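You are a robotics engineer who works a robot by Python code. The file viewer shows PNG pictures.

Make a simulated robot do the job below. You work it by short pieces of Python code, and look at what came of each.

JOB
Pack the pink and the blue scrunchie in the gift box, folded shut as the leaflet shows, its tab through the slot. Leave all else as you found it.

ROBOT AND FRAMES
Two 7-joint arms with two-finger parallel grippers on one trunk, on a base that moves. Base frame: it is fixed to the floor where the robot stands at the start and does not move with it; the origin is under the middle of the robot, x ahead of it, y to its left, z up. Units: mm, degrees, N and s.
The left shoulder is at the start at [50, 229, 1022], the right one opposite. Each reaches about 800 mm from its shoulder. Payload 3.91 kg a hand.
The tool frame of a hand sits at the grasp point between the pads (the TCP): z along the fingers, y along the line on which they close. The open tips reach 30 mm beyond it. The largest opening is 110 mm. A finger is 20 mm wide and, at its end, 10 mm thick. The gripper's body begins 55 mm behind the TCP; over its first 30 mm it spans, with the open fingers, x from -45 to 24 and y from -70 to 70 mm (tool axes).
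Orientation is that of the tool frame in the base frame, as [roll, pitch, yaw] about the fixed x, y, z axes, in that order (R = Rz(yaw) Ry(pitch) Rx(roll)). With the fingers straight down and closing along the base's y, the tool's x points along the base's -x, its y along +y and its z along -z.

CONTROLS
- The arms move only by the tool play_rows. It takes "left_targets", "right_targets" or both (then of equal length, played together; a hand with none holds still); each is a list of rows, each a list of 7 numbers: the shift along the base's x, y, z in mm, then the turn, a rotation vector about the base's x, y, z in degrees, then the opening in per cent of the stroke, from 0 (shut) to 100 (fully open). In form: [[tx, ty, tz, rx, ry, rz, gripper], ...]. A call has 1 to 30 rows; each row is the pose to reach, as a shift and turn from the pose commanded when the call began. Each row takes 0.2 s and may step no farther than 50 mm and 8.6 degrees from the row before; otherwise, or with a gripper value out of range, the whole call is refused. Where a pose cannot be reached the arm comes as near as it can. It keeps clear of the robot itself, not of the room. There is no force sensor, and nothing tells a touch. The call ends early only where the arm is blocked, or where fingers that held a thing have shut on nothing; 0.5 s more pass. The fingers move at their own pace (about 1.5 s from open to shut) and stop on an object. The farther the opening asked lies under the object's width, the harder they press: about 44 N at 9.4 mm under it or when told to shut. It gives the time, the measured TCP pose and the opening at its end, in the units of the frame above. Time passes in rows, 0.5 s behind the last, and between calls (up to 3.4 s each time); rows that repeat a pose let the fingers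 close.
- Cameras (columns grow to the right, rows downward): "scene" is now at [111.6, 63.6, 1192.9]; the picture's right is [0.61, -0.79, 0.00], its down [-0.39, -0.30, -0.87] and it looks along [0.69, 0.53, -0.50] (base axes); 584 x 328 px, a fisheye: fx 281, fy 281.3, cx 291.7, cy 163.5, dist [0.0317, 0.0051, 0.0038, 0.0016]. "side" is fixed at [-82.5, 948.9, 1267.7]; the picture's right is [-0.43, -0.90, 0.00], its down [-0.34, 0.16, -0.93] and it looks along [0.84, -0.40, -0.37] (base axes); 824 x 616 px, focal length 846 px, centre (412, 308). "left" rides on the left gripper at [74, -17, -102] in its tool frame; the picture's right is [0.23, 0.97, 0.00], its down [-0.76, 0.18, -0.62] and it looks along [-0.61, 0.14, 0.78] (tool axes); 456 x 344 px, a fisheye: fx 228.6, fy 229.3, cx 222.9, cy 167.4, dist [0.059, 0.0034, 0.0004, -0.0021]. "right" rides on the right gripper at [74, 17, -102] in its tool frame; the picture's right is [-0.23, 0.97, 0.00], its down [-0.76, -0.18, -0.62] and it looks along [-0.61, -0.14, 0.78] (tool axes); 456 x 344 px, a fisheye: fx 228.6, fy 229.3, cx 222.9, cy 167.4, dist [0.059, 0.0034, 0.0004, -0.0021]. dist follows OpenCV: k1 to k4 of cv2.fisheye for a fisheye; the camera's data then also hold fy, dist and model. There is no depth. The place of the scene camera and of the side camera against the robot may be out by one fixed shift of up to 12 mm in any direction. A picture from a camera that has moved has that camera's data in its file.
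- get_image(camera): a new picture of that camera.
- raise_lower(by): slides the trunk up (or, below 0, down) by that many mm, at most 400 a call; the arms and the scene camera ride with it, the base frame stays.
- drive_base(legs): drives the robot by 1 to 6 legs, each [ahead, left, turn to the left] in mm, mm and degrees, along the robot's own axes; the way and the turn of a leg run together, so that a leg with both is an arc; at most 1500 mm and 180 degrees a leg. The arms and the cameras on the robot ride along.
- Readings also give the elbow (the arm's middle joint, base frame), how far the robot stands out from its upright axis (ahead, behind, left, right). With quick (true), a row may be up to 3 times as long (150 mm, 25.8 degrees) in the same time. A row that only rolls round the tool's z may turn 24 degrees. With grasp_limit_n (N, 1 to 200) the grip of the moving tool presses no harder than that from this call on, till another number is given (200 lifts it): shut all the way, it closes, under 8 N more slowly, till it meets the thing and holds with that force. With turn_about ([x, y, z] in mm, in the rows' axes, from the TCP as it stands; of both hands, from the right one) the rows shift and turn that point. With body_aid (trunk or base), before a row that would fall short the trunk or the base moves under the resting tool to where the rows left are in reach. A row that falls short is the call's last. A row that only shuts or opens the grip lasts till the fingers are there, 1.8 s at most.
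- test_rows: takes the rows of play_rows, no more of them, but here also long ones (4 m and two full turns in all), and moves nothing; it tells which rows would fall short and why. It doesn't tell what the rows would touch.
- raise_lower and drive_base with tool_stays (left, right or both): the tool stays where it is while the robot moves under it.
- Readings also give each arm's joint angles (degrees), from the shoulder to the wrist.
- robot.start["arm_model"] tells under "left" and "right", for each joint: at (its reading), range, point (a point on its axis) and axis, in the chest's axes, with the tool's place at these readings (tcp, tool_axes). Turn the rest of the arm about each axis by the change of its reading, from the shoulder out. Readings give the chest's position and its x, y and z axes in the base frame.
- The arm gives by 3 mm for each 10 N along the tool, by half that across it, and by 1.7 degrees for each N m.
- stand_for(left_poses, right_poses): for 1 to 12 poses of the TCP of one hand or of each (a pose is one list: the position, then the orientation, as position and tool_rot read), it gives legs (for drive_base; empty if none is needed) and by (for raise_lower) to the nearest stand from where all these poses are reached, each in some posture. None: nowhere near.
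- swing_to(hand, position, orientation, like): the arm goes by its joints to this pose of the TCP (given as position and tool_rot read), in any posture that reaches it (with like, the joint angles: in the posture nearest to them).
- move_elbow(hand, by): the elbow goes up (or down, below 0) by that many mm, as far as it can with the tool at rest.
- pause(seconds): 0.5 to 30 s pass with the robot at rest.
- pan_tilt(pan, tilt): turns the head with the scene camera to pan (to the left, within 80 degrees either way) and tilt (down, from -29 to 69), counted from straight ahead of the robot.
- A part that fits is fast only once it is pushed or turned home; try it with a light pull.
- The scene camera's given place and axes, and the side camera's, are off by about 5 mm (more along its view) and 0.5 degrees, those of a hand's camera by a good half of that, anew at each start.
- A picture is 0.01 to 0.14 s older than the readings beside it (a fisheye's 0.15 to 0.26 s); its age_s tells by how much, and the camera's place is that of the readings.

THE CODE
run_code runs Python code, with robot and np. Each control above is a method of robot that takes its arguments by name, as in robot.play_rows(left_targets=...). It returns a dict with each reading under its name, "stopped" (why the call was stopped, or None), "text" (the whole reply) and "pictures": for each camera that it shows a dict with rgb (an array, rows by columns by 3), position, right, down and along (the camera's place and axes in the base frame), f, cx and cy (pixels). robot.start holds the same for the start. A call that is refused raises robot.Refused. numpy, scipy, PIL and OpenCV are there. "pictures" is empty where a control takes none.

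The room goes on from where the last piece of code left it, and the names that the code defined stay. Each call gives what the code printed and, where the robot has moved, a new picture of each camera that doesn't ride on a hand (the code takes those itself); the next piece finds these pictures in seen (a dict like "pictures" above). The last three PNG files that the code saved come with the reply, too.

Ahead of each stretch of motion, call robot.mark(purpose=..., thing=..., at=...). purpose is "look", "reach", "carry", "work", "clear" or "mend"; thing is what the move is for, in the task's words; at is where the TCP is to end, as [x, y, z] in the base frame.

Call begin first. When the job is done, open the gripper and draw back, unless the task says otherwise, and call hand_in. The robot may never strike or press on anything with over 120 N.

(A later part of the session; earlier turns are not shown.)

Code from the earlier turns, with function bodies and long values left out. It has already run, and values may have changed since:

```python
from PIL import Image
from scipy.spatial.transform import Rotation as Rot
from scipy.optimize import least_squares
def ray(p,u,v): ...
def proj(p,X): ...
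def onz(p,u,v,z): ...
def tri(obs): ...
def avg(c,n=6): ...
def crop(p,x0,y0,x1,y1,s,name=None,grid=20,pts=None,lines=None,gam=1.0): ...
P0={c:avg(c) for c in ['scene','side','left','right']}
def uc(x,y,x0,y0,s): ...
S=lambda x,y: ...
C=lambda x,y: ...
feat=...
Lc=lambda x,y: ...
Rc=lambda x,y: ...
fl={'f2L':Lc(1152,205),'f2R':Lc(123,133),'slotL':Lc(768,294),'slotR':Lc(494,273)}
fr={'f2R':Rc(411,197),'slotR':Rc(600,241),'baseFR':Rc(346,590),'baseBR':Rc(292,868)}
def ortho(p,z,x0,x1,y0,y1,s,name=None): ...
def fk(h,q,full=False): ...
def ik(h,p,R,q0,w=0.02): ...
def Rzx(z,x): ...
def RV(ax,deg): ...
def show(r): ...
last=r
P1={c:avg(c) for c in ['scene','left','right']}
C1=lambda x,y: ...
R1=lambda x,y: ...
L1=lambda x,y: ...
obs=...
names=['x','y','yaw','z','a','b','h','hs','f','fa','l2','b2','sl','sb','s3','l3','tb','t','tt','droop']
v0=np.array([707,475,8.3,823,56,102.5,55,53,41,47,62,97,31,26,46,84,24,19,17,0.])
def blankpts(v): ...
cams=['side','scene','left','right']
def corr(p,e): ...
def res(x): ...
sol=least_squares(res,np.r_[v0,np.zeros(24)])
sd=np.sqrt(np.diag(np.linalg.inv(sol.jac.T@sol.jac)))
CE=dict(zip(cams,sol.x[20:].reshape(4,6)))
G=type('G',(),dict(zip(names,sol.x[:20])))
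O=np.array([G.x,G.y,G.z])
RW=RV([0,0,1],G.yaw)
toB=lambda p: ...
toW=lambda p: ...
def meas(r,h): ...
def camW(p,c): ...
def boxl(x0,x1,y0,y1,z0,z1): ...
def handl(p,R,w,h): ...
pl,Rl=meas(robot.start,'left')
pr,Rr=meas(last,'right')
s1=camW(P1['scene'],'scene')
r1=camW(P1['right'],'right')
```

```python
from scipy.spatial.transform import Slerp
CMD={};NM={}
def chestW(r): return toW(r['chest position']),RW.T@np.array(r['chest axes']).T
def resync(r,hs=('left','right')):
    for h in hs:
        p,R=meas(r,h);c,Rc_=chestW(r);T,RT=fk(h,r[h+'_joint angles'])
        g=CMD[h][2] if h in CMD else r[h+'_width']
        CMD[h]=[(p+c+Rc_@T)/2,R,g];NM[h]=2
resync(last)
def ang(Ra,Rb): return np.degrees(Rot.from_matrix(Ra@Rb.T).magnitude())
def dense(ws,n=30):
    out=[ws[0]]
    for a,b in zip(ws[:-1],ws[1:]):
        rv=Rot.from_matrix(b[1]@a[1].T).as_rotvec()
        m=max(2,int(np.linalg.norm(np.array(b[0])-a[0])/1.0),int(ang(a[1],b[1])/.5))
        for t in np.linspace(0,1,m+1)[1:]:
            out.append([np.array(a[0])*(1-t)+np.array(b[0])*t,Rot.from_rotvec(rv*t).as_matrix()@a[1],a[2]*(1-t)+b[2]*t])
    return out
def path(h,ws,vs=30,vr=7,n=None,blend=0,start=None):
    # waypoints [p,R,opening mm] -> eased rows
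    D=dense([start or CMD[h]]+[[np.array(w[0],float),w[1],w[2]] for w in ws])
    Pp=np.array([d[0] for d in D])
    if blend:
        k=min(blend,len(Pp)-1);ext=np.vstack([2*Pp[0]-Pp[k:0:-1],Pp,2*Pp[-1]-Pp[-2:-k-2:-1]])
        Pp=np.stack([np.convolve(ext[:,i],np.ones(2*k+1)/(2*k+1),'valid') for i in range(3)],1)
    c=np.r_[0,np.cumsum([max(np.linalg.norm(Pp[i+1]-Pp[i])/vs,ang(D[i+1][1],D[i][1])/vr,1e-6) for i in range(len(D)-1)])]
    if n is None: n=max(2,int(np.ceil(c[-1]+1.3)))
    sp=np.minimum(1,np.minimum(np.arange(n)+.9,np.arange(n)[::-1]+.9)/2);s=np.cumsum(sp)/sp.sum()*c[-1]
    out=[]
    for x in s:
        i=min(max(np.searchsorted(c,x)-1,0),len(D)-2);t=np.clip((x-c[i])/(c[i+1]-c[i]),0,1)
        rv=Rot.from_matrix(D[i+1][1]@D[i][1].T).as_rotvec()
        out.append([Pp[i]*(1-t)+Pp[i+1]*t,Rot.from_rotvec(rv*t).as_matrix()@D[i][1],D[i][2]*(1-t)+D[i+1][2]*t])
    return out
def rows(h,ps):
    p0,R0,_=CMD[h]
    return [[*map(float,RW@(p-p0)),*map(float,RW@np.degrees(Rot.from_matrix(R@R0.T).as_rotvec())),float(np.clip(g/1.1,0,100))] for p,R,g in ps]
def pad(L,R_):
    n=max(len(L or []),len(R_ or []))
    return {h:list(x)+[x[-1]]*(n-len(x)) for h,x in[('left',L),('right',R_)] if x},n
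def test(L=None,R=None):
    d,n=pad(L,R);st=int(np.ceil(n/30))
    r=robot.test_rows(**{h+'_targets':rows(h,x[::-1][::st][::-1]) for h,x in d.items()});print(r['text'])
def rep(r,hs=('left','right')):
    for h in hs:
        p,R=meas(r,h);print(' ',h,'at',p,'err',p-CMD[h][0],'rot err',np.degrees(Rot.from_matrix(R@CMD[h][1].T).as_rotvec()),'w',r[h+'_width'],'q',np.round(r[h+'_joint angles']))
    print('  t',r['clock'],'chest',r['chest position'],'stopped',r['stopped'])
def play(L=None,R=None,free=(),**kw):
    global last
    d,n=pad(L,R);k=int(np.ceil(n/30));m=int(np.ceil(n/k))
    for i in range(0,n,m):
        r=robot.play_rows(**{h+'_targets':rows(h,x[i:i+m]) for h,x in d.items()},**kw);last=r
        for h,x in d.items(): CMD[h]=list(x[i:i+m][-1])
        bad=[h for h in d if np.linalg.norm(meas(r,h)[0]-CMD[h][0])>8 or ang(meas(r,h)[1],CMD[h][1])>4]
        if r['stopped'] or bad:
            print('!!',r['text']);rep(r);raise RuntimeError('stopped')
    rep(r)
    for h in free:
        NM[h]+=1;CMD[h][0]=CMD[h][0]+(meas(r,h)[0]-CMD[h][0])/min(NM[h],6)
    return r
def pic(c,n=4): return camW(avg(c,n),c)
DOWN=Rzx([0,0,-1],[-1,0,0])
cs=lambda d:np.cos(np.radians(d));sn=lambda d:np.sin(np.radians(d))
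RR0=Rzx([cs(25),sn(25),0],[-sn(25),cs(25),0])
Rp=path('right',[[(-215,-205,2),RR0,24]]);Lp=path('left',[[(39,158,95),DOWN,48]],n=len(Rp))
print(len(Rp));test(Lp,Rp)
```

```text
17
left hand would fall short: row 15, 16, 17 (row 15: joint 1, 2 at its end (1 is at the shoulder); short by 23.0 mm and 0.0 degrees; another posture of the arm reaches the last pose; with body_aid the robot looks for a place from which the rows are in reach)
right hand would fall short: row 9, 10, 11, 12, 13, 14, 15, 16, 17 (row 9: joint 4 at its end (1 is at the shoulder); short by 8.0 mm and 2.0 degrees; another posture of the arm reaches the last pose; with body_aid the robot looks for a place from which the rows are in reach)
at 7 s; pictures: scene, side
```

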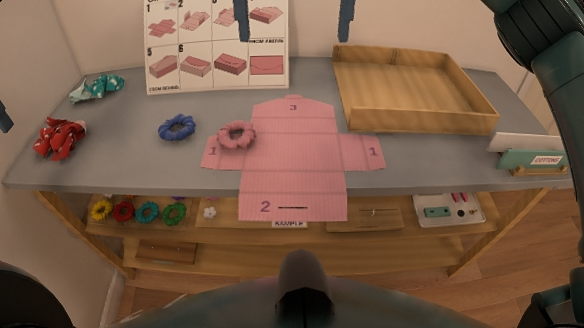

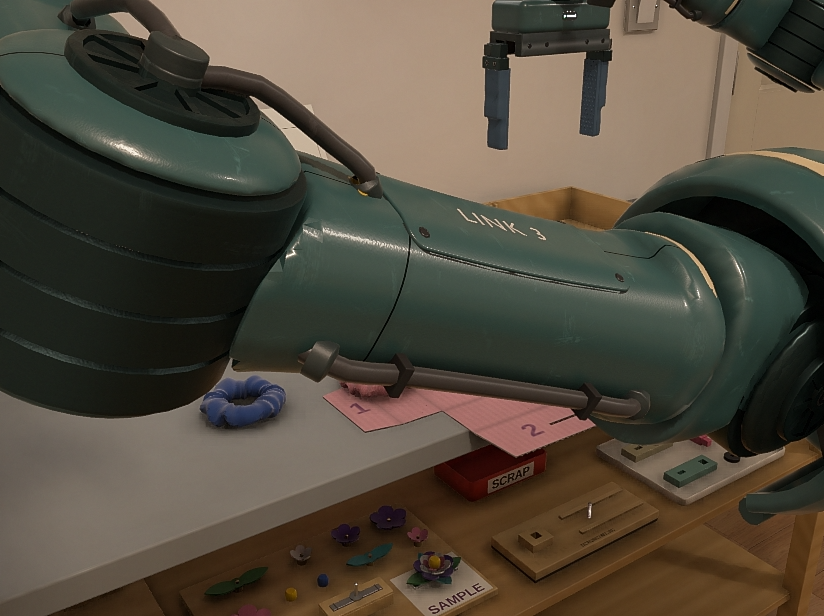

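```python
def ikW(h,p,R,q0,r=None):
    c,Rc_=chestW(r or last);q,e=ik(h,Rc_.T@(np.array(p,float)-c),Rc_.T@R,np.array(q0,float));return q,e,c+Rc_@fk(h,q,True)[2][3]
print(chestW(last)[0])
def flap_pose(sg,a,b,beta,box,s=21,ut=-31,g=3,pitch=0):
    # sg=+1 left flap, -1 right flap; box=(u,v,yaw); a wall angle, b flap angle
    ph=a+b;U=np.array([1.,0,0]);sv=np.array([0,sg*cs(ph),sn(ph)])
    c=np.array([0,sg*(G.b+G.hs*cs(a)),G.hs*sn(a)])
    tip=c+s*sv+ut*U;R=Rzx(cs(beta)*U-sn(beta)*sv,-(cs(beta)*sv+sn(beta)*U));R=RV([0,1,0],pitch)@R
    Rb=RV([0,0,1],box[2]);return [Rb@(tip-30*R[:,2])+[box[0],box[1],0],Rb@R,g]
for q0 in [[80,20,-70,50,80,-100,-100],[80,20,-70,50,-80,100,100],[80,20,-70,50,-80,100,-100],[80,20,-70,50,100,-100,60],[50,30,-40,50,130,-100,100]]:
    print('L',*ikW('left',(39,158,95),DOWN,q0))
for q0 in [[-30,20,-20,110,0,10,90],[-30,20,-20,110,0,10,-90],[-30,20,-20,110,-60,20,90],[-30,40,-20,110,60,20,0],[-30,40,-20,110,-60,-20,0]]:
    q,e,el=ikW('right',(-215,-205,2),RR0,q0);print('R',q,round(e,1),el)
    for a,b,be in[(0,0,25),(45,0,25),(105,0,25),(85,50,15),(80,110,0)]:
        q,e,el=ikW('right',*flap_pose(-1,a,b,be,(-77,0,0))[:2],q);print('     ',q,round(e,1),el)
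```

```text
[-527.4   -2.8  270.9]
L [  72.4   21.1  -55.    70.2   63.5 -109.6   39. ] 0.026302025722568036 [-194.   324.   192.7]
L [  91.6   -5.  -147.     2.   -30.   104.4  172. ] 75.03809733158029 [-170.   190.2  262.6]
L [  85.5   26.2  -79.4   70.2  -96.7   96.7 -137. ] 0.005788401972133606 [-192.7  347.   252.1]
L [ 85.2  26.1 -78.8  70.2  82.9 -97.   43. ] 0.00490912619927313 [-192.7  346.6  250.8]
L [  81.2   25.2  -71.7   70.2   77.4 -100.8   42.3] 0.010024973528927155 [-192.7  342.4  233.1]
R [-47.5  31.6  -3.3 131.2   8.7  11.   99.6] 0.0 [-657.2 -393.8   77.2]
      [-27.5  30.5 -10.6 124.1  10.    0.9 101. ] 0.0 [-582.3 -386.4   23.2]
      [-14.2  35.4 -19.7 143.6  -4.6 -47.   80. ] 0.0 [-520.2 -405.7   17.3]
      [ 10.5   9.8 -52.8 135.9 -41.4 -94.6  28.2] 0.0 [-408.2 -268.2  -30. ]
      [ 13.8  18.7 -64.1 130.9 -55.6 -91.7  15.8] 0.0 [-396.4 -313.4  -17.9]
      [ 21.1  33.4 -77.4 128.  -61.  -82.9 -18.5] 0.0 [-374.5 -385.4   20.9]
R [ -40.    56.4  -21.4  131.2 -105.7  -30.7 -137.4] 0.0 [-575.1 -486.4  122.9]
      [ -20.7   47.1  -24.8  124.1  -88.3  -18.2 -151.9] 0.0 [-535.1 -453.4   61.4]
      [ -21.4    3.6   -4.7  143.6 -164.    50.5 -144.7] 0.0 [-570.6 -249.7  -24.6]
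      [  87.4   19.1 -115.1  135.9 -164.   114.9  -73.9] 0.1 [-177.9 -314.8  249. ]
      [ 107.1   -9.1 -141.5  130.9 -143.6  115.   -62.4] 0.0 [-181.4 -169.1  345.6]
      [ 101.6   -3.7 -147.   130.6 -164.   115.  -123.6] 29.0 [-170.8 -199.5  316.6]
R [-47.7  25.9  -0.4 131.2 -23.   11.8 129.5] 0.0 [-668.6 -367.6   68.2]
      [-27.6  30.1 -10.3 124.1 -21.    0.9 131.8] 0.0 [-583.2 -384.4   22.3]
      [ -8.   46.  -28.2 143.6 -11.9 -48.7  96. ] 0.0 [-488.8 -448.    48.3]
      [  19.6   15.7  -59.7  135.9  -36.2 -101.5   36.9] 0.0 [-364.8 -298.6  -11.2]
      [  24.1   22.5  -73.   130.9  -50.4 -100.3   22.3] 0.0 [-350.5 -332.     5.2]
      [ 32.9  34.5 -89.2 128.  -56.7 -91.6 -13.2] 0.0 [-330.4 -390.1   47.1]
R [-41.1  54.8 -19.5 131.2  72.5  28.9  43.8] 0.0 [-582.4 -481.4  119.5]
      [-21.8  45.4 -22.9 124.1  90.8  16.2  28.1] 0.0 [-541.3 -447.2   56.8]
      [ 12.4  60.7 -52.  143.6 158.6  54.4 -60.1] 0.0 [-427.6 -494.1  112. ]
      [  40.7   23.8  -76.6  135.9  157.8  112.3 -123.1] 0.0 [-282.5 -338.2   52.8]
      [  46.5   25.2  -92.5  130.9  143.5  115.  -141.5] 0.0 [-266.7 -344.4   71.4]
      [  66.1   26.2 -122.4  128.   142.4  114.3 -172. ] 0.0 [-219.1 -352.2  145.3]
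R [-47.3  34.1  -4.6 131.2  22.1  11.7  87.1] 0.0 [-651.4 -404.7   81.3]
      [-27.4  30.8 -10.7 124.1  23.1   0.9  88.1] 0.0 [-581.8 -387.4   23.6]
      [-16.3  29.9 -16.4 143.6  -0.7 -46.7  72. ] 0.0 [-533.4 -381.6    4.8]
      [  6.6   6.7 -50.  135.9 -43.5 -91.1  24.4] 0.0 [-428.1 -252.2  -35.3]
      [  9.3  16.4 -60.4 130.9 -57.7 -87.6  13.1] 0.0 [-417.5 -302.4  -25.8]
      [ 16.1  32.2 -72.4 128.  -62.7 -79.  -20.6] 0.0 [-394.3 -380.5   10.8]
at 7 s; pictures: none, as the robot has not moved
```

```python
def pose_b(p,R): return dict(position=[float(x) for x in toB(p)],orientation=[float(x) for x in Rot.from_matrix(RW@R).as_euler('xyz',degrees=True)])
def simswing(h,q1):
    q0=np.array(last[h+'_joint angles']);c,Rc_=chestW(last)
    for t in np.linspace(0,1,9):
        T,RT,pts=fk(h,q0+(q1-q0)*t,True);print('  tip',c+Rc_@(T+30*RT[:,2]),'wrist',c+Rc_@pts[5],'elb',c+Rc_@pts[3])
qL=ikW('left',(39,158,100),DOWN,[80,20,-65,60,75,-100,40])[0];print(qL);simswing('left',qL)
qR=ikW('right',(-160,-225,60),RR0,[-30,35,-15,130,0,-10,95])[0];print(qR);simswing('right',qR)
```

```text
[  79.2   24.3  -67.    70.1   74.1 -103.7   41.7]
  tip [-196.3  479.   246.2] wrist [-196.1  479.1  466.2] elb [-481.7  517.2  380.2]
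  tip [-186.   498.5  197.6] wrist [-191.5  526.7  415.7] elb [-477.6  532.6  323.3]
  tip [-163.8  493.8  144.9] wrist [-169.6  546.2  358.5] elb [-456.7  536.3  269.3]
  tip [-130.9  465.6   97.2] wrist [-131.8  535.7  305.8] elb [-421.1  528.1  224. ]
  tip [-91.8 417.9  61.5] wrist [-83.9 496.5 266.8] elb [-374.9  508.5  191.8]
  tip [-51.9 356.7  41.3] wrist [-34.6 432.6 247.1] elb [-323.2  478.2  175.8]
  tip [-15.6 289.   37.1] wrist [  6.7 350.  247.2] elb [-271.9  438.6  176.9]
  tip [ 14.7 221.2  47.2] wrist [ 32.7 256.  263.7] elb [-226.6  391.4  194. ]
  tip [ 39. 158.  70.] wrist [ 39.1 158.  290. ] elb [-192.4  338.4  224.3]
[-37.6  38.6   2.1 136.   13.1  -2.1 108. ]
  tip [-85.6   1.1 283.2] wrist [-85.6   1.  503.2] elb [-183.2 -251.   371.5]
  tip [-135.6   55.3  232.2] wrist [-57.7 -31.8 418.6] elb [-168.6 -273.3  278. ]
  tip [-175.8   79.   236.8] wrist [-48.5 -72.2 333.2] elb [-184.7 -295.9  185.6]
  tip [-180.4   65.5  263.6] wrist [ -59.4 -117.7  250.1] elb [-229.  -318.6  104.4]
  tip [-153.    19.7  276.8] wrist [ -91.  -165.1  174.8] elb [-295.9 -341.2   43. ]
  tip [-115.8  -45.6  257.1] wrist [-140.9 -210.8  114.1] elb [-377.  -363.5    7.8]
  tip [ -92.2 -114.5  205.3] wrist [-203.4 -251.3   73.7] elb [-462.5 -385.3    1.2]
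  tip [ -96.4 -173.1  134.4] wrist [-270.  -283.5   56.3] elb [-542.3 -406.1   22.4]
  tip [-132.8 -212.3   60. ] wrist [-332.2 -305.3   60.1] elb [-607.4 -426.    66.9]
at 7 s; pictures: none, as the robot has not moved
```

```python
def swing(h,p,R,q):
    global last
    last=robot.swing_to(hand=h,**pose_b(p,R),like=[float(x) for x in q]);CMD[h]=[np.array(p,float),R,CMD[h][2]];NM[h]=4;rep(last,[h])
def mark(pu,th,p): robot.mark(purpose=pu,thing=th,at=[float(x) for x in toB(p)])
mark('reach','gift box, right side flap',(-160,-225,60));swing('right',(-160,-225,60),RR0,qR)
qL=ikW('left',(35,165,135),DOWN,[80,20,-70,60,75,-100,40])[0]
mark('reach','pink scrunchie',(39,158,34));swing('left',(35,165,135),DOWN,qL)
pL=pic('left');rawL2=avg('left')
def ring(c,r,w): return [(c[0]+r*cs(t),c[1]+r*sn(t),w) for t in range(0,361,15)]
def blankl(box=(0,0,0)):
    v=sol.x[:20].copy();v[:4]=[box[0],box[1],box[2],0];B=blankpts(v)
    return [[B[k] for k in l.split()] for l in ['f2L f2R c2R baseFR RwF R1F R1B RwB baseBR c3R f3R','f3L c3L baseBL LwB L1B L1F LwF baseFL c2L f2L','tabL tipL tipR tabR','baseFL baseFR baseBR baseBL baseFL','c3L c3R','c2L c2R','LwF LwB','RwF RwB','slotL slotR']]
crop(pL,0,0,456,260,4,'a.png',lines=blankl()+[ring((39,126),46,12),ring((39,126),20,12),ring((68,278),46,11),ring((68,278),20,11)])
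```

```text
right at [-159.  -224.4   59.8] err [ 1.   0.6 -0.2] rot err [ 0.  -0.  -0.1] w 109.9 q [-38.  38.   2. 136.  25.  -2.  96.]
  t 12.2 chest [186.6, 401.4, 1092.7] stopped None
  left at [ 36.  164.5 135. ] err [ 1.  -0.5 -0. ] rot err [-0.1 -0.1  0.1] w 110.0 q [  83.   25.  -66.   71.   77. -107.   42.]
  t 15.6 chest [186.6, 401.4, 1092.7] stopped None
at 16 s; pictures: scene, side, a.png
```

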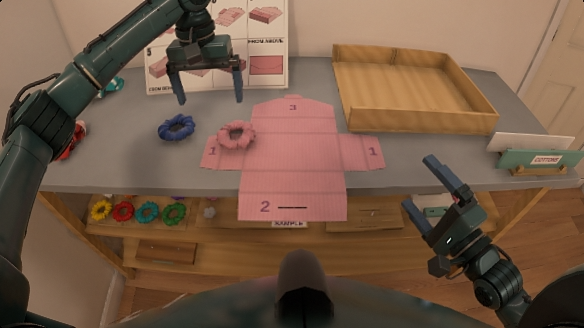

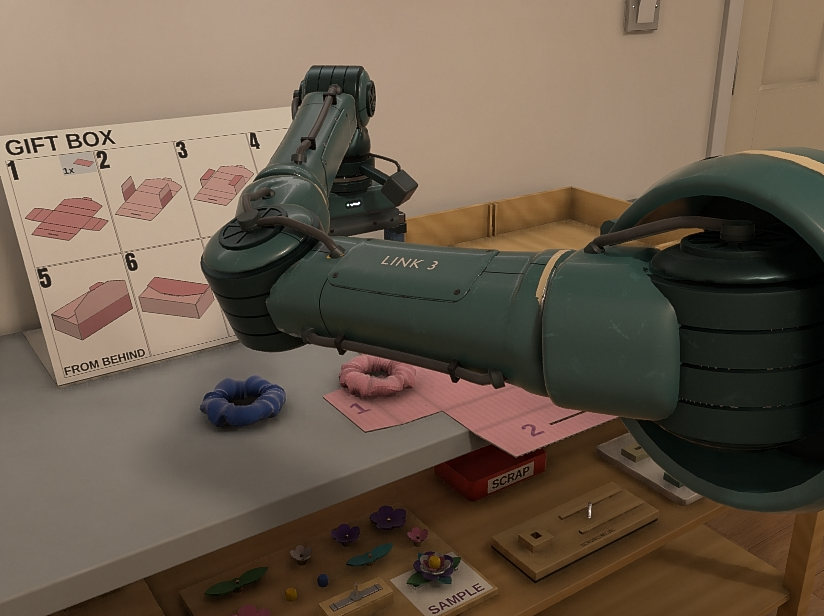

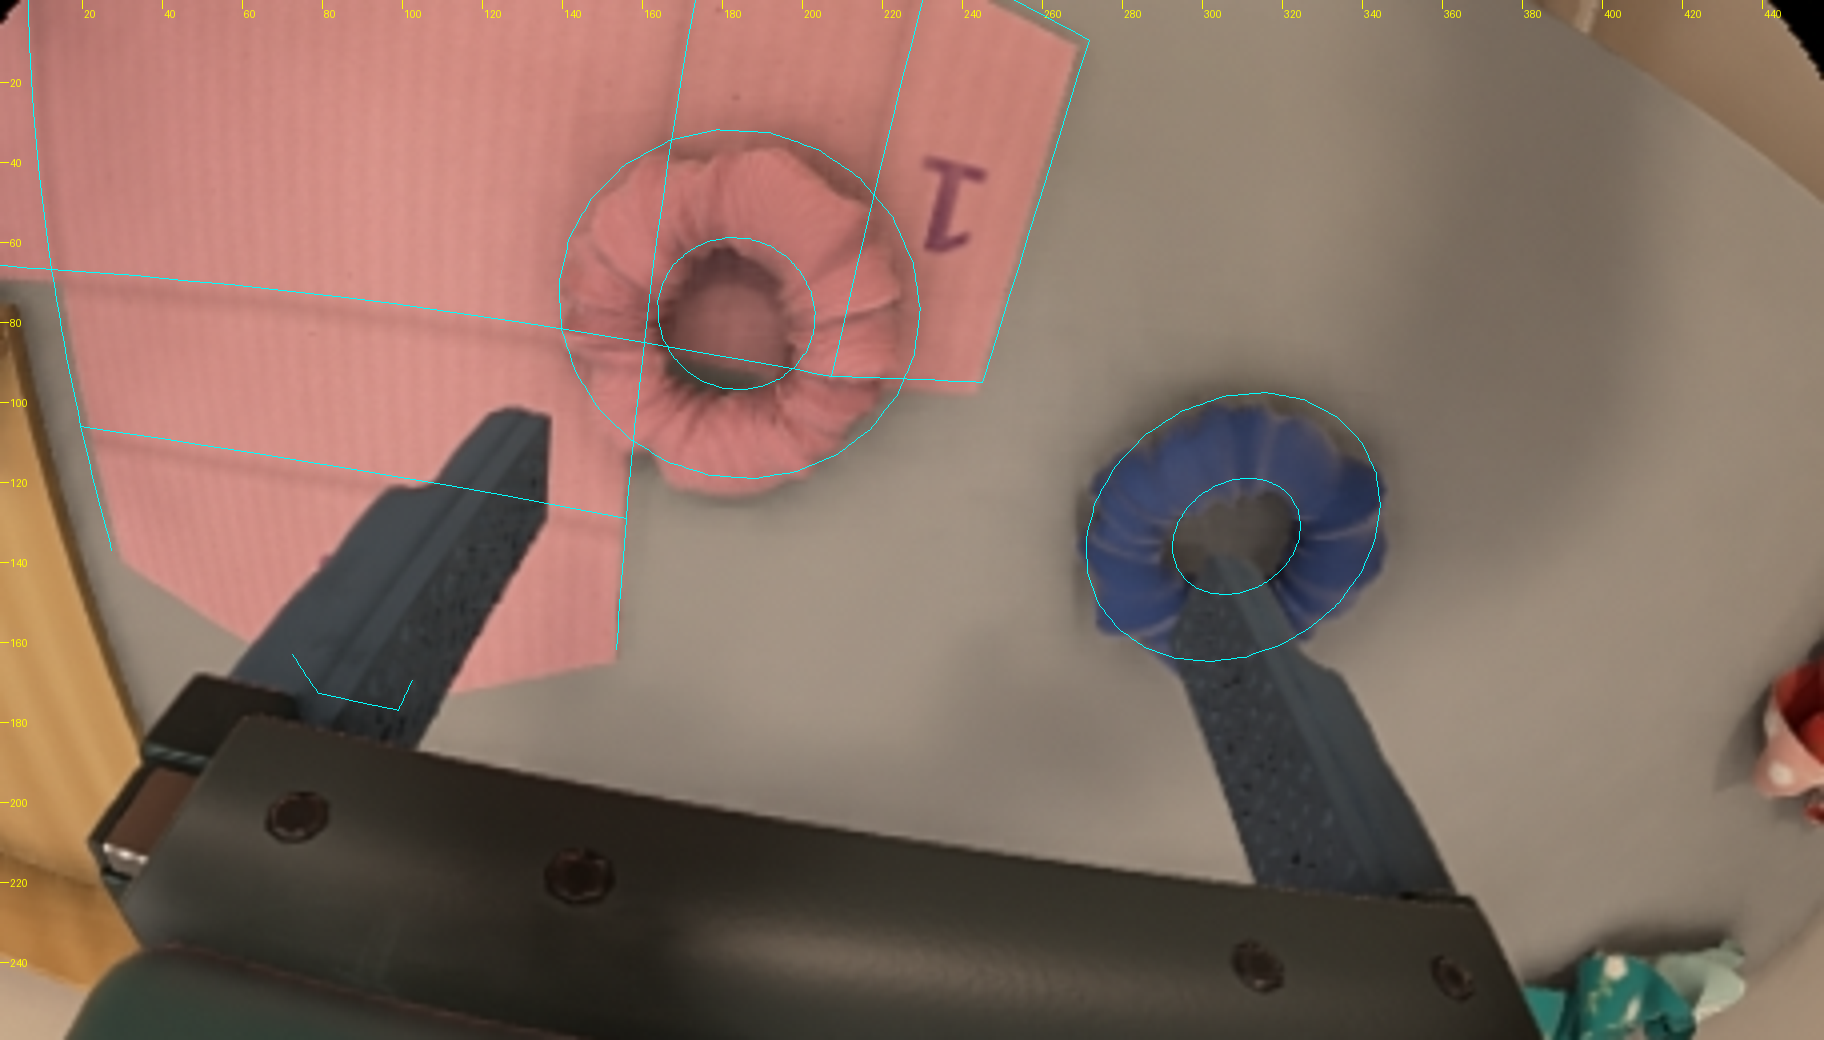

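```python
mark('reach','pink scrunchie',(40.5,155.5,34))
play(L=path('left',[[(40.5,155.5,75),DOWN,46],[(40.5,155.5,34),DOWN,46]],vs=15),grasp_limit_n=8)
play(L=[[CMD['left'][0],DOWN,0]])
a=crop(pic('left'),0,0,456,260,2)
mark('carry','pink scrunchie',(0,-16,35))
play(L=path('left',[[(38,150,65),DOWN,0]],vs=15))
b=crop(pic('left'),0,0,456,260,2)
def hcat(ims,name):
    W_=sum(i.width for i in ims);im=Image.new('RGB',(W_,max(i.height for i in ims)));x=0
    for i in ims: im.paste(i,(x,0));x+=i.width
    im.save(name)
hcat([a,b],'a.png')
```

```text
left at [ 39.8 155.1  37. ] err [-0.7 -0.4  3. ] rot err [-0.5 -0.3 -0.1] w 64.0 q [ 74.  24. -70.  69.  72. -96.  41.]
  right at [-159.  -224.4   59.8] err [ 1.   0.6 -0.2] rot err [-0.1 -0.  -0.1] w 109.9 q [-37.  38.   2. 136.  22.  -2.  98.]
  t 18.9 chest [186.3, 401.4, 1092.8] stopped None
  left at [ 40.6 156.7  34.5] err [0.1 1.2 0.5] rot err [0. 0. 0.] w 9.3 q [ 74.  24. -71.  69.  72. -96.  41.]
  right at [-158.8 -224.4   59.7] err [ 1.2  0.6 -0.3] rot err [-0.1 -0.  -0.1] w 109.9 q [-37.  38.   2. 136.  22.  -2.  98.]
  t 22.8 chest [186.5, 401.5, 1092.8] stopped None
  left at [ 37.2 148.8  64.8] err [-0.8 -1.2 -0.2] rot err [0. 0. 0.] w 6.5 q [  76.   24.  -69.   70.   73. -100.   42.]
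  right at [-158.8 -224.4   59.7] err [ 1.2  0.6 -0.3] rot err [-0.1 -0.  -0.1] w 109.9 q [-37.  38.   2. 136.  22.  -2.  98.]
  t 24.4 chest [186.6, 401.5, 1092.8] stopped None
at 24 s; pictures: scene, side, a.png
```

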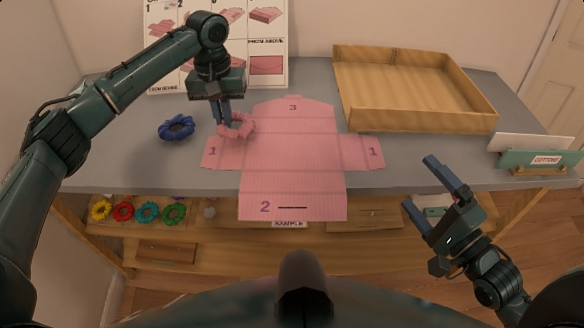

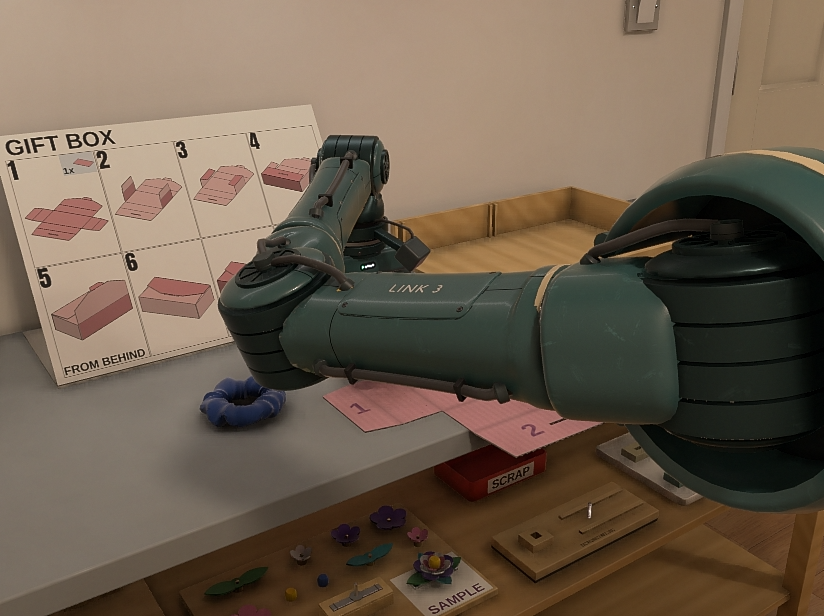

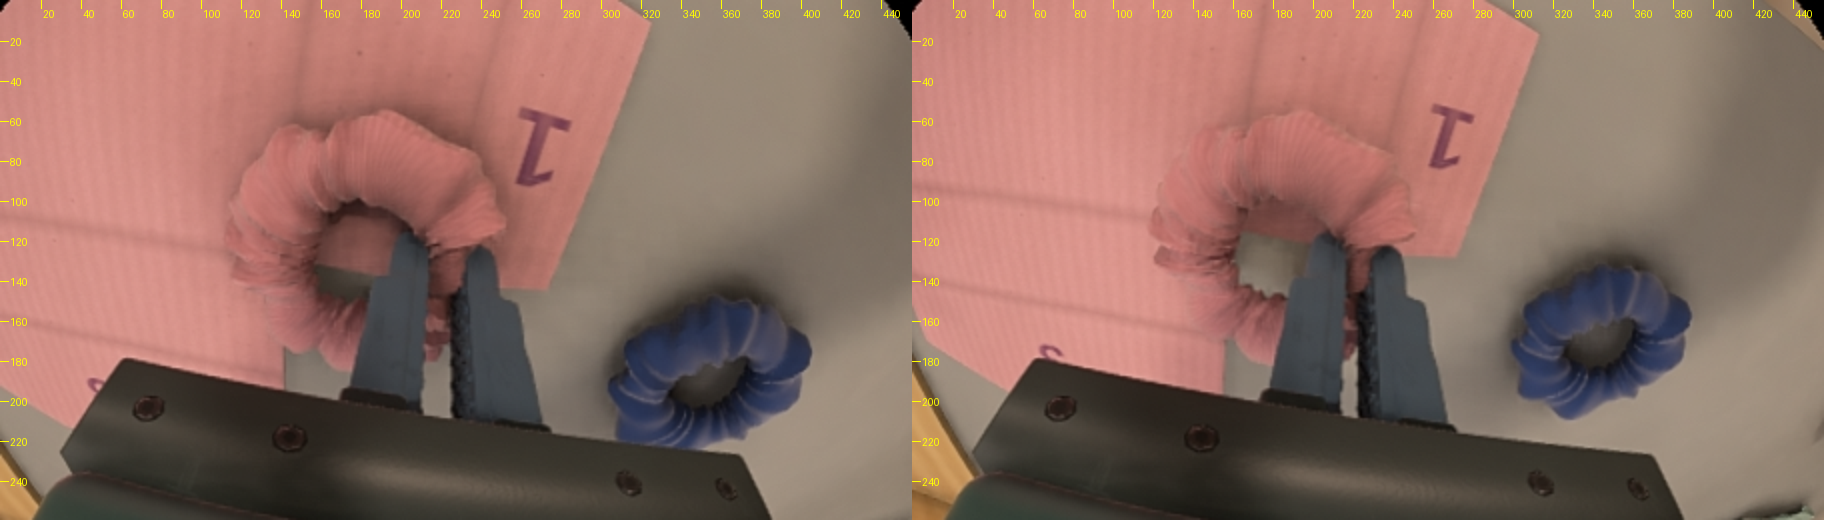

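```python
Lp=path('left',[[(32,125,78),DOWN,0],[(0,-20,74),DOWN,0],[(0,-17,34),DOWN,0]],vs=28,blend=15)
play(L=Lp,grasp_limit_n=12)
RB=RV([0,0,1],45)@DOWN
mark('clear','pink scrunchie',(0,-17,75))
play(L=[[CMD['left'][0],DOWN,40]])
a=crop(pic('left'),0,0,456,260,2,lines=blankl())
mark('reach','blue scrunchie',(92,255,34))
play(L=path('left',[[(0,-17,80),DOWN,44],[(92,255,85),RB,46]],vs=32,blend=12),free=['left'])
pL=pic('left')
b=crop(pL,0,0,456,260,2,lines=[ring((70,277),46,11),ring((70,277),20,11)])
hcat([a,b],'a.png')
```

```text
left at [ -0.7 -17.2  34.2] err [-0.7 -0.2  0.2] rot err [0. 0. 0.] w 6.5 q [ 75.   3. -74.  64.  70. -96.  58.]
  right at [-158.8 -224.5   60. ] err [ 1.2  0.5 -0. ] rot err [-0.1 -0.  -0.1] w 109.9 q [-37.  38.   2. 136.  22.  -2.  98.]
  t 26.6 chest [186.8, 401.9, 1093.7] stopped None
  left at [ -0.8 -17.1  34.2] err [-0.8 -0.1  0.2] rot err [0. 0. 0.] w 40.4 q [ 75.   3. -74.  64.  70. -96.  58.]
  right at [-158.9 -224.5   60. ] err [ 1.1  0.5 -0. ] rot err [-0.1 -0.  -0.1] w 109.9 q [-37.  38.   2. 136.  22.  -2.  98.]
  t 27.4 chest [186.8, 401.9, 1093.7] stopped None
  left at [ 90.3 256.3  84.2] err [-1.7  1.3 -0.8] rot err [-0.1 -0.   0.1] w 46.3 q [ 81.  25. -67.  49.  71. -99.  66.]
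  right at [-158.9 -224.5   60. ] err [ 1.1  0.5 -0. ] rot err [-0.1 -0.  -0.1] w 109.9 q [-37.  38.   2. 136.  22.  -2.  98.]
  t 30.5 chest [186.8, 400.7, 1092.2] stopped None
at 31 s; pictures: scene, side, a.png
```

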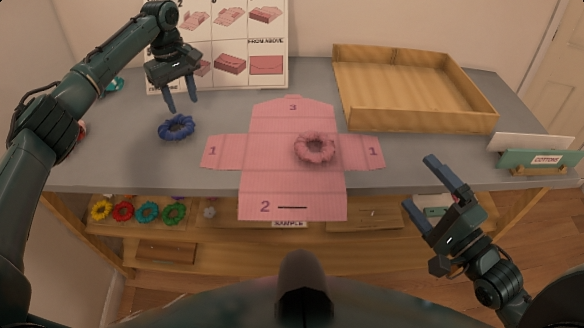

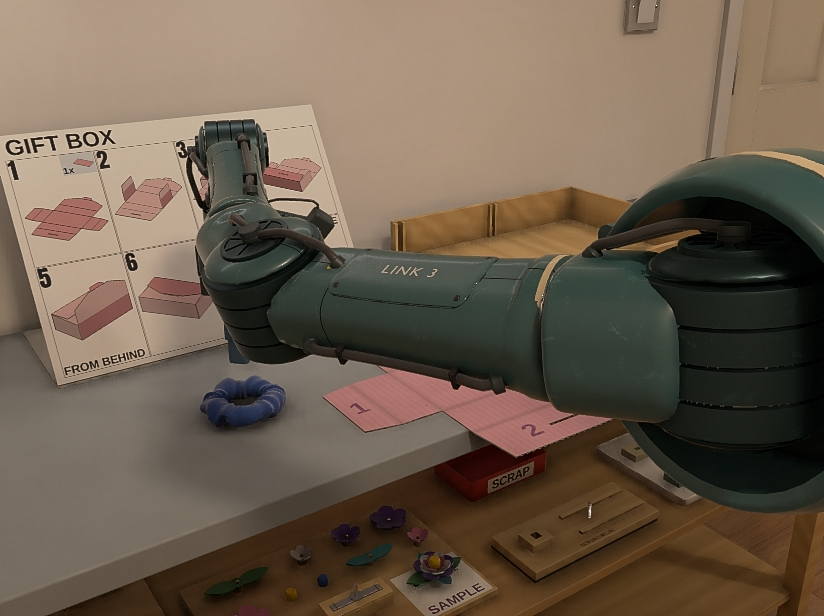

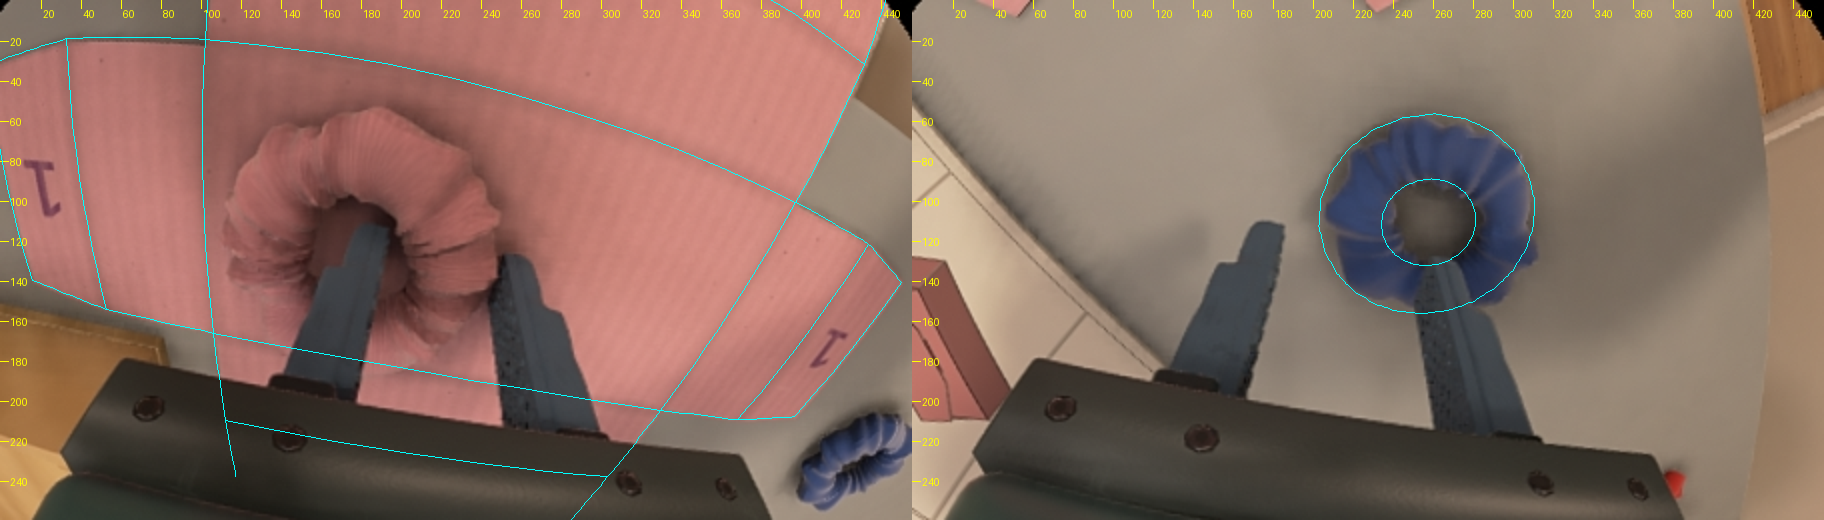

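```python
play(L=path('left',[[(92,255,34),RB,46]],vs=18))
play(L=[[CMD['left'][0],RB,6]])
mark('carry','blue scrunchie',(21.5,23,34))
play(L=path('left',[[(90,250,78),RB,6],[(21.5,23,78),RB,6],[(21.5,23,34),RB,6]],vs=28,blend=15),free=['left'])
play(L=[[CMD['left'][0],RB,44]])
a=crop(pic('left'),0,0,456,260,2,lines=blankl())
mark('work','gift box',(21.5,23,28.5))
play(L=path('left',[[(21.5,23,28.5),RB,44]],vs=4))
b=crop(pic('scene'),180,80,400,230,4)
hcat([a,b],'a.png')
```

```text
left at [ 91.9 255.   34.3] err [-0.1 -0.   0.3] rot err [-0.1 -0.   0.1] w 46.3 q [ 76.  25. -67.  48.  70. -94.  65.]
  right at [-158.9 -224.5   60. ] err [ 1.1  0.5 -0. ] rot err [-0.1 -0.  -0.1] w 109.9 q [-37.  38.   2. 136.  22.  -2.  98.]
  t 31.9 chest [186.7, 400.7, 1092.3] stopped None
  left at [ 91.7 255.1  34.5] err [-0.3  0.1  0.5] rot err [-0.  -0.   0.2] w 6.9 q [ 76.  25. -67.  48.  69. -94.  65.]
  right at [-159.  -224.6   60. ] err [ 1.   0.4 -0. ] rot err [-0.1 -0.  -0.1] w 109.9 q [-37.  38.   2. 136.  22.  -2.  98.]
  t 35.1 chest [186.6, 400.6, 1092.3] stopped None
  left at [21.3 22.1 35.5] err [-0.2 -0.9  1.5] rot err [-0.1 -0.1  0.1] w 6.8 q [ 74.   7. -70.  63.  67. -98.  97.]
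  right at [-159.  -224.6   60.1] err [1.  0.4 0.1] rot err [-0.1 -0.  -0.1] w 109.9 q [-37.  38.   2. 136.  22.  -2.  98.]
  t 38.2 chest [186.6, 401.0, 1092.7] stopped None
  left at [20.4 22.8 33.6] err [-1.1 -0.1 -0.7] rot err [-0.1 -0.1  0.1] w 43.7 q [ 74.   7. -70.  63.  67. -98.  97.]
  right at [-158.9 -224.5   60. ] err [ 1.1  0.5 -0. ] rot err [-0.1 -0.  -0.1] w 109.9 q [-37.  38.   2. 136.  22.  -2.  98.]
  t 38.9 chest [186.7, 401.0, 1092.6] stopped None
  left at [21.3 24.5 31.8] err [-0.2  1.5  3.3] rot err [0.  0.  0.1] w 43.7 q [ 73.   7. -70.  63.  67. -98.  96.]
  right at [-159.  -224.6   60.1] err [1.  0.4 0.1] rot err [-0.1 -0.  -0.1] w 109.9 q [-37.  38.   2. 136.  22.  -2.  98.]
  t 39.9 chest [186.6, 401.0, 1092.7] stopped None
at 40 s; pictures: scene, side, a.png
```

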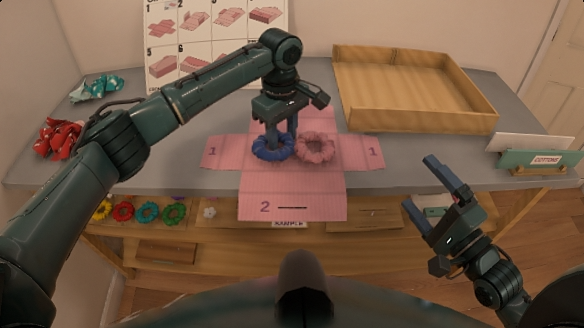

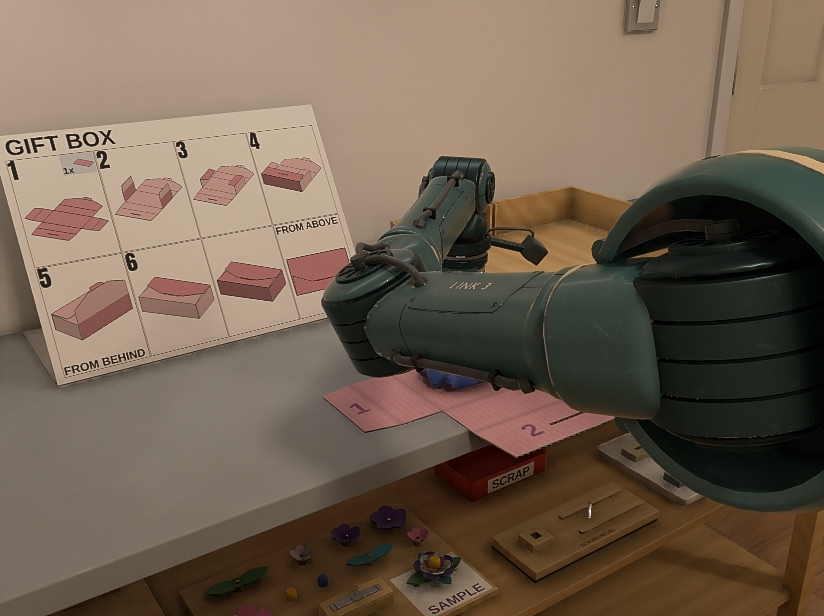

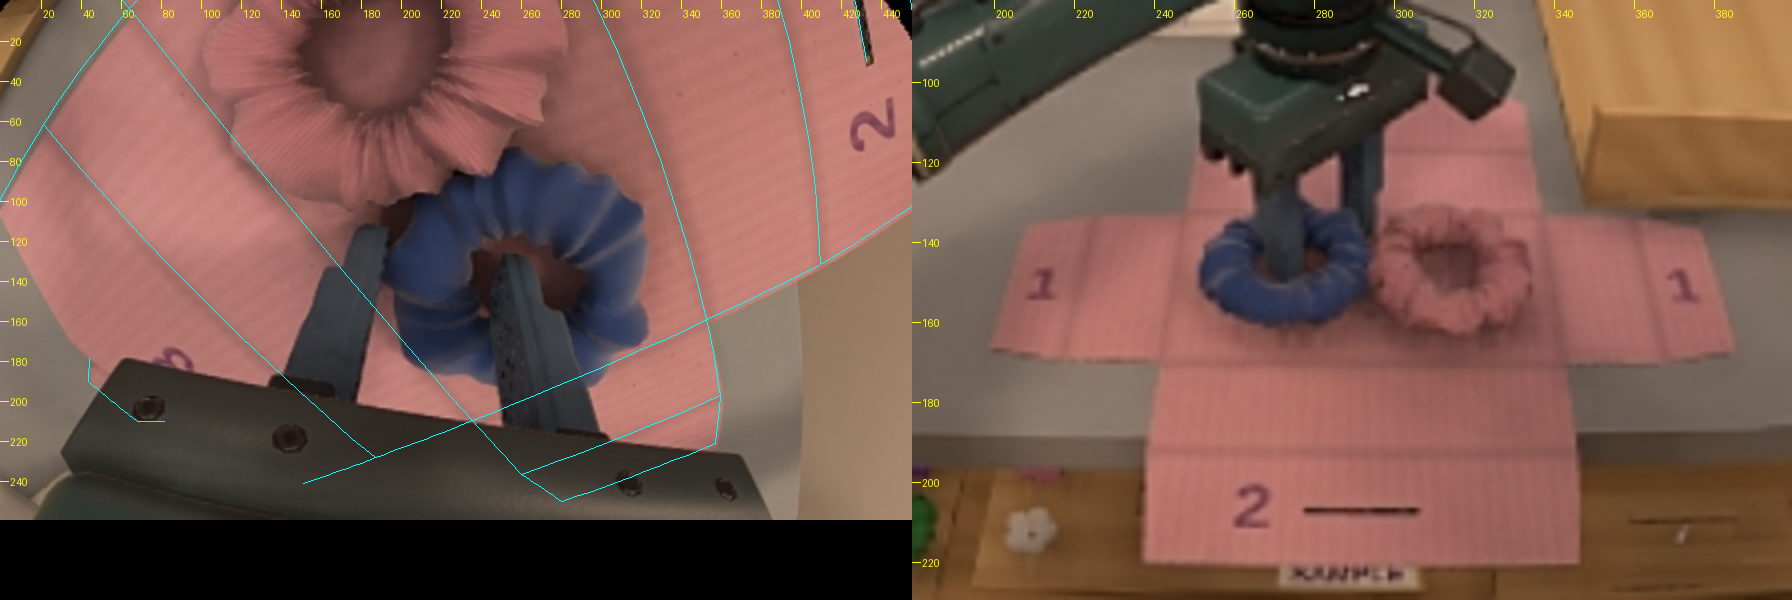

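```python
mark('work','gift box',(21.5-76,23,29))
c0,Rc0=chestW(last)
def ride(r,c0,Rc0):
    c1,Rc1=chestW(r);dy=np.degrees(np.arctan2(Rc1[1,0],Rc1[0,0])-np.arctan2(Rc0[1,0],Rc0[0,0]));D=RV([0,0,1],dy)
    for h in CMD:
        z=CMD[h][0][2];CMD[h][0]=c1+D@(CMD[h][0]-c0);CMD[h][0][2]=z;CMD[h][1]=D@CMD[h][1]
    print('moved',c1-c0,dy)
last=robot.drive_base(legs=[[-76,0,0]]);ride(last,c0,Rc0);rep(last)
a=crop(pic('left'),0,0,456,260,2,lines=blankl((-76,0,0)))
b=crop(pic('scene'),180,80,400,230,4,lines=blankl((-76,0,0))+[[(-99,-300,0),(-99,300,0)]])
hcat([a,b],'a.png')
crop(pic('right'),0,0,456,260,3,'b.png',lines=blankl((-76,0,0)))
```

```text
moved [-76.2  -0.6   0.8] 0.00566785027078562
  left at [-53.   23.8  31.4] err [1.7 1.3 2.9] rot err [0.  0.  0.1] w 43.8 q [ 73.   7. -70.  63.  67. -98.  96.]
  right at [-235.9 -225.4   59.7] err [ 0.3  0.2 -0.3] rot err [-0.1 -0.  -0.1] w 109.9 q [-37.  38.   2. 136.  22.  -2.  98.]
  t 41.1 chest [111.3, 389.6, 1093.5] stopped None
at 41 s; pictures: scene, side, a.png, b.png
```

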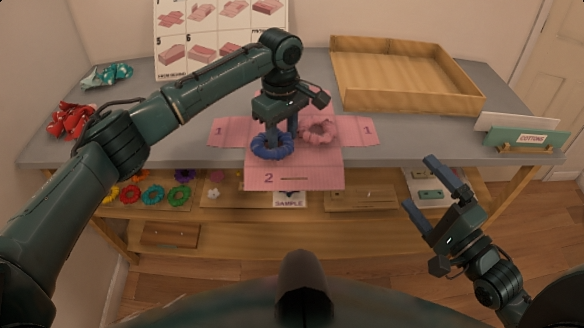

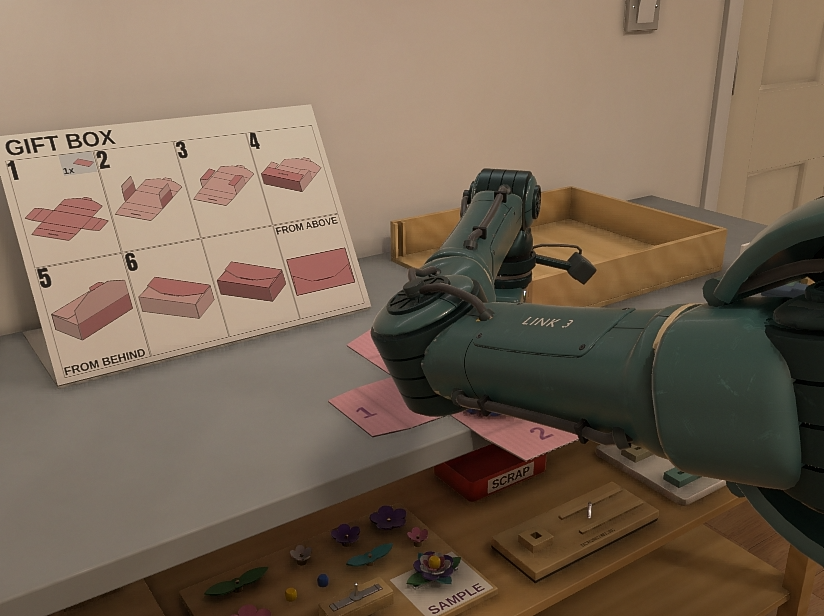

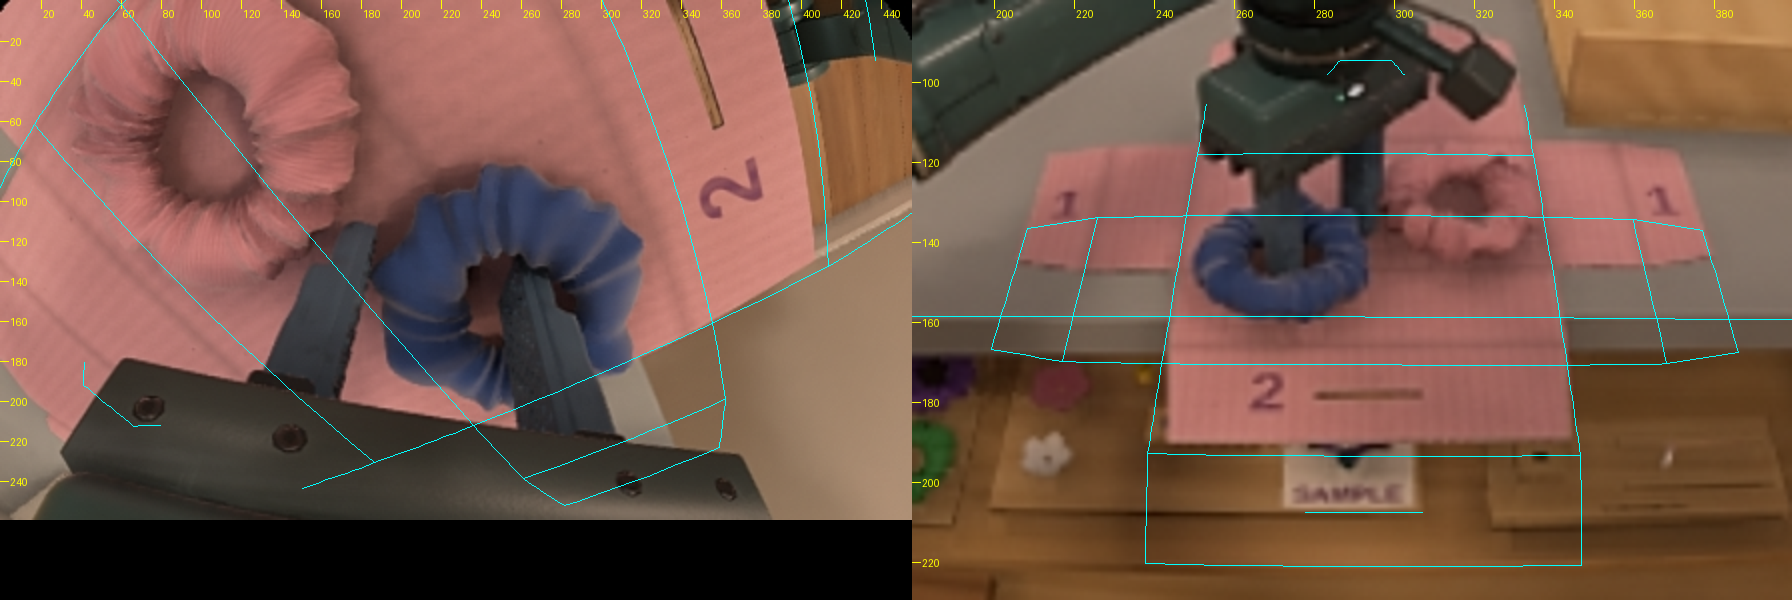

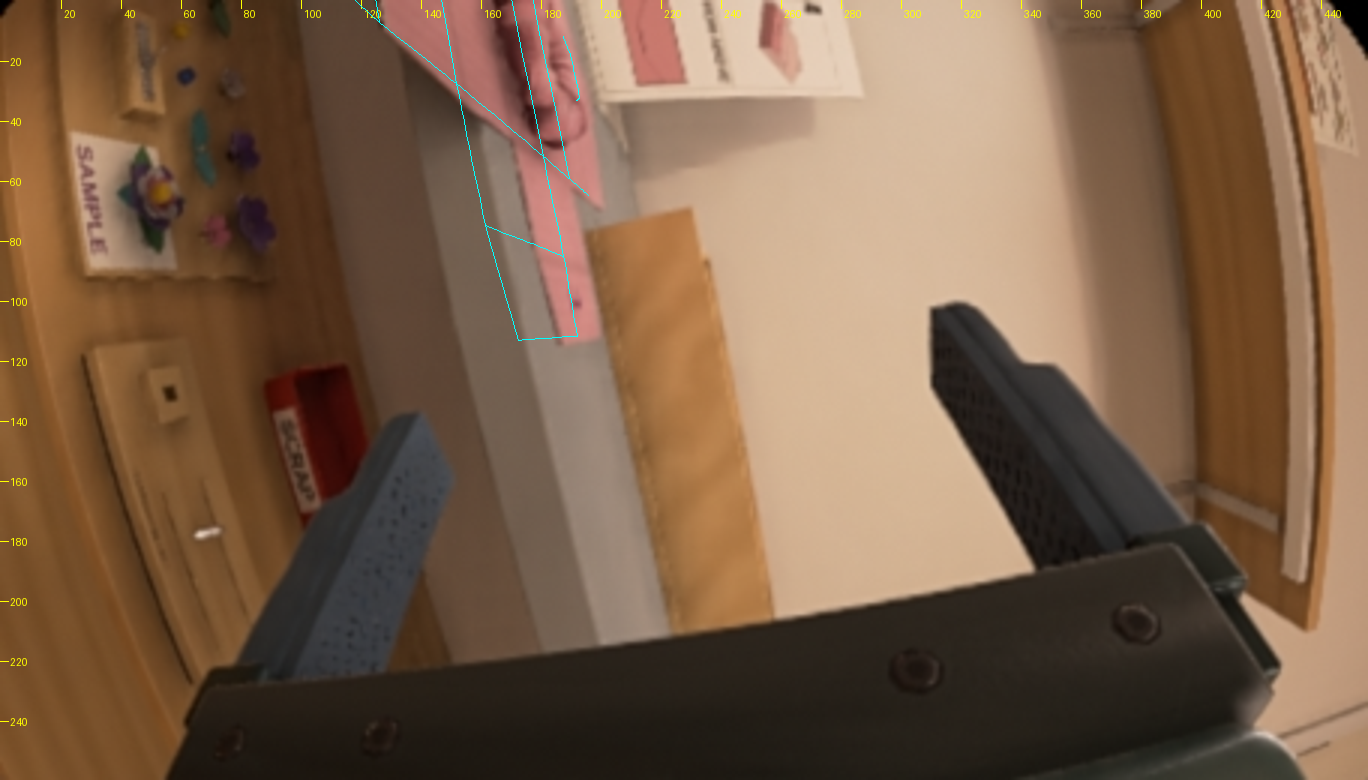

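```python
def attip(t,R,g): return [np.array(t,float)-30*R[:,2],R,g]
pl0=CMD['left'][0].copy()
wR=attip((-150,-70,0.8),RR0,24)
Rp=path('right',[attip((-195,-100,0.8),RR0,24),wR],vs=16,blend=15)
Lp=[[pl0+[0,0,5],RB,44]]*2+[[pl0+[0,0,5],RB,6]]*6+path('left',[[pl0+[0,0,20],RB,6]],vs=6,start=[pl0+[0,0,5],RB,6])
print(len(Rp),len(Lp))
test(R=Rp+path('right',[attip((-220,-70,0.8),RR0,0)],start=wR))
mark('mend','gift box and blue scrunchie',wR[0])
play(Lp,Rp,free=['right'],grasp_limit_n=15)
a=crop(pic('right'),0,0,456,260,2,lines=blankl((-8,0,0)))
b=crop(pic('scene'),180,80,400,230,4,lines=blankl((-8,0,0))+[[(-99,-300,0),(-99,300,0)]])
hcat([a,b],'a.png')
crop(pic('left'),0,0,456,260,3,'b.png',lines=blankl((-8,0,0)))
```

```text
13 12
every row is in reach
  left at [-54.9  23.   50. ] err [-0.3  0.5  1.5] rot err [0.  0.  0.1] w 9.3 q [  75.    7.  -69.   64.   68. -100.   97.]
  right at [-177.   -82.3    0.9] err [0.2 0.4 0.1] rot err [ 0.  -0.  -0.4] w 65.4 q [-17.  10. -21. 119.  10.  -9.  83.]
  t 44.2 chest [111.4, 389.6, 1093.5] stopped None
at 47 s; pictures: scene, side, a.png, b.png
```

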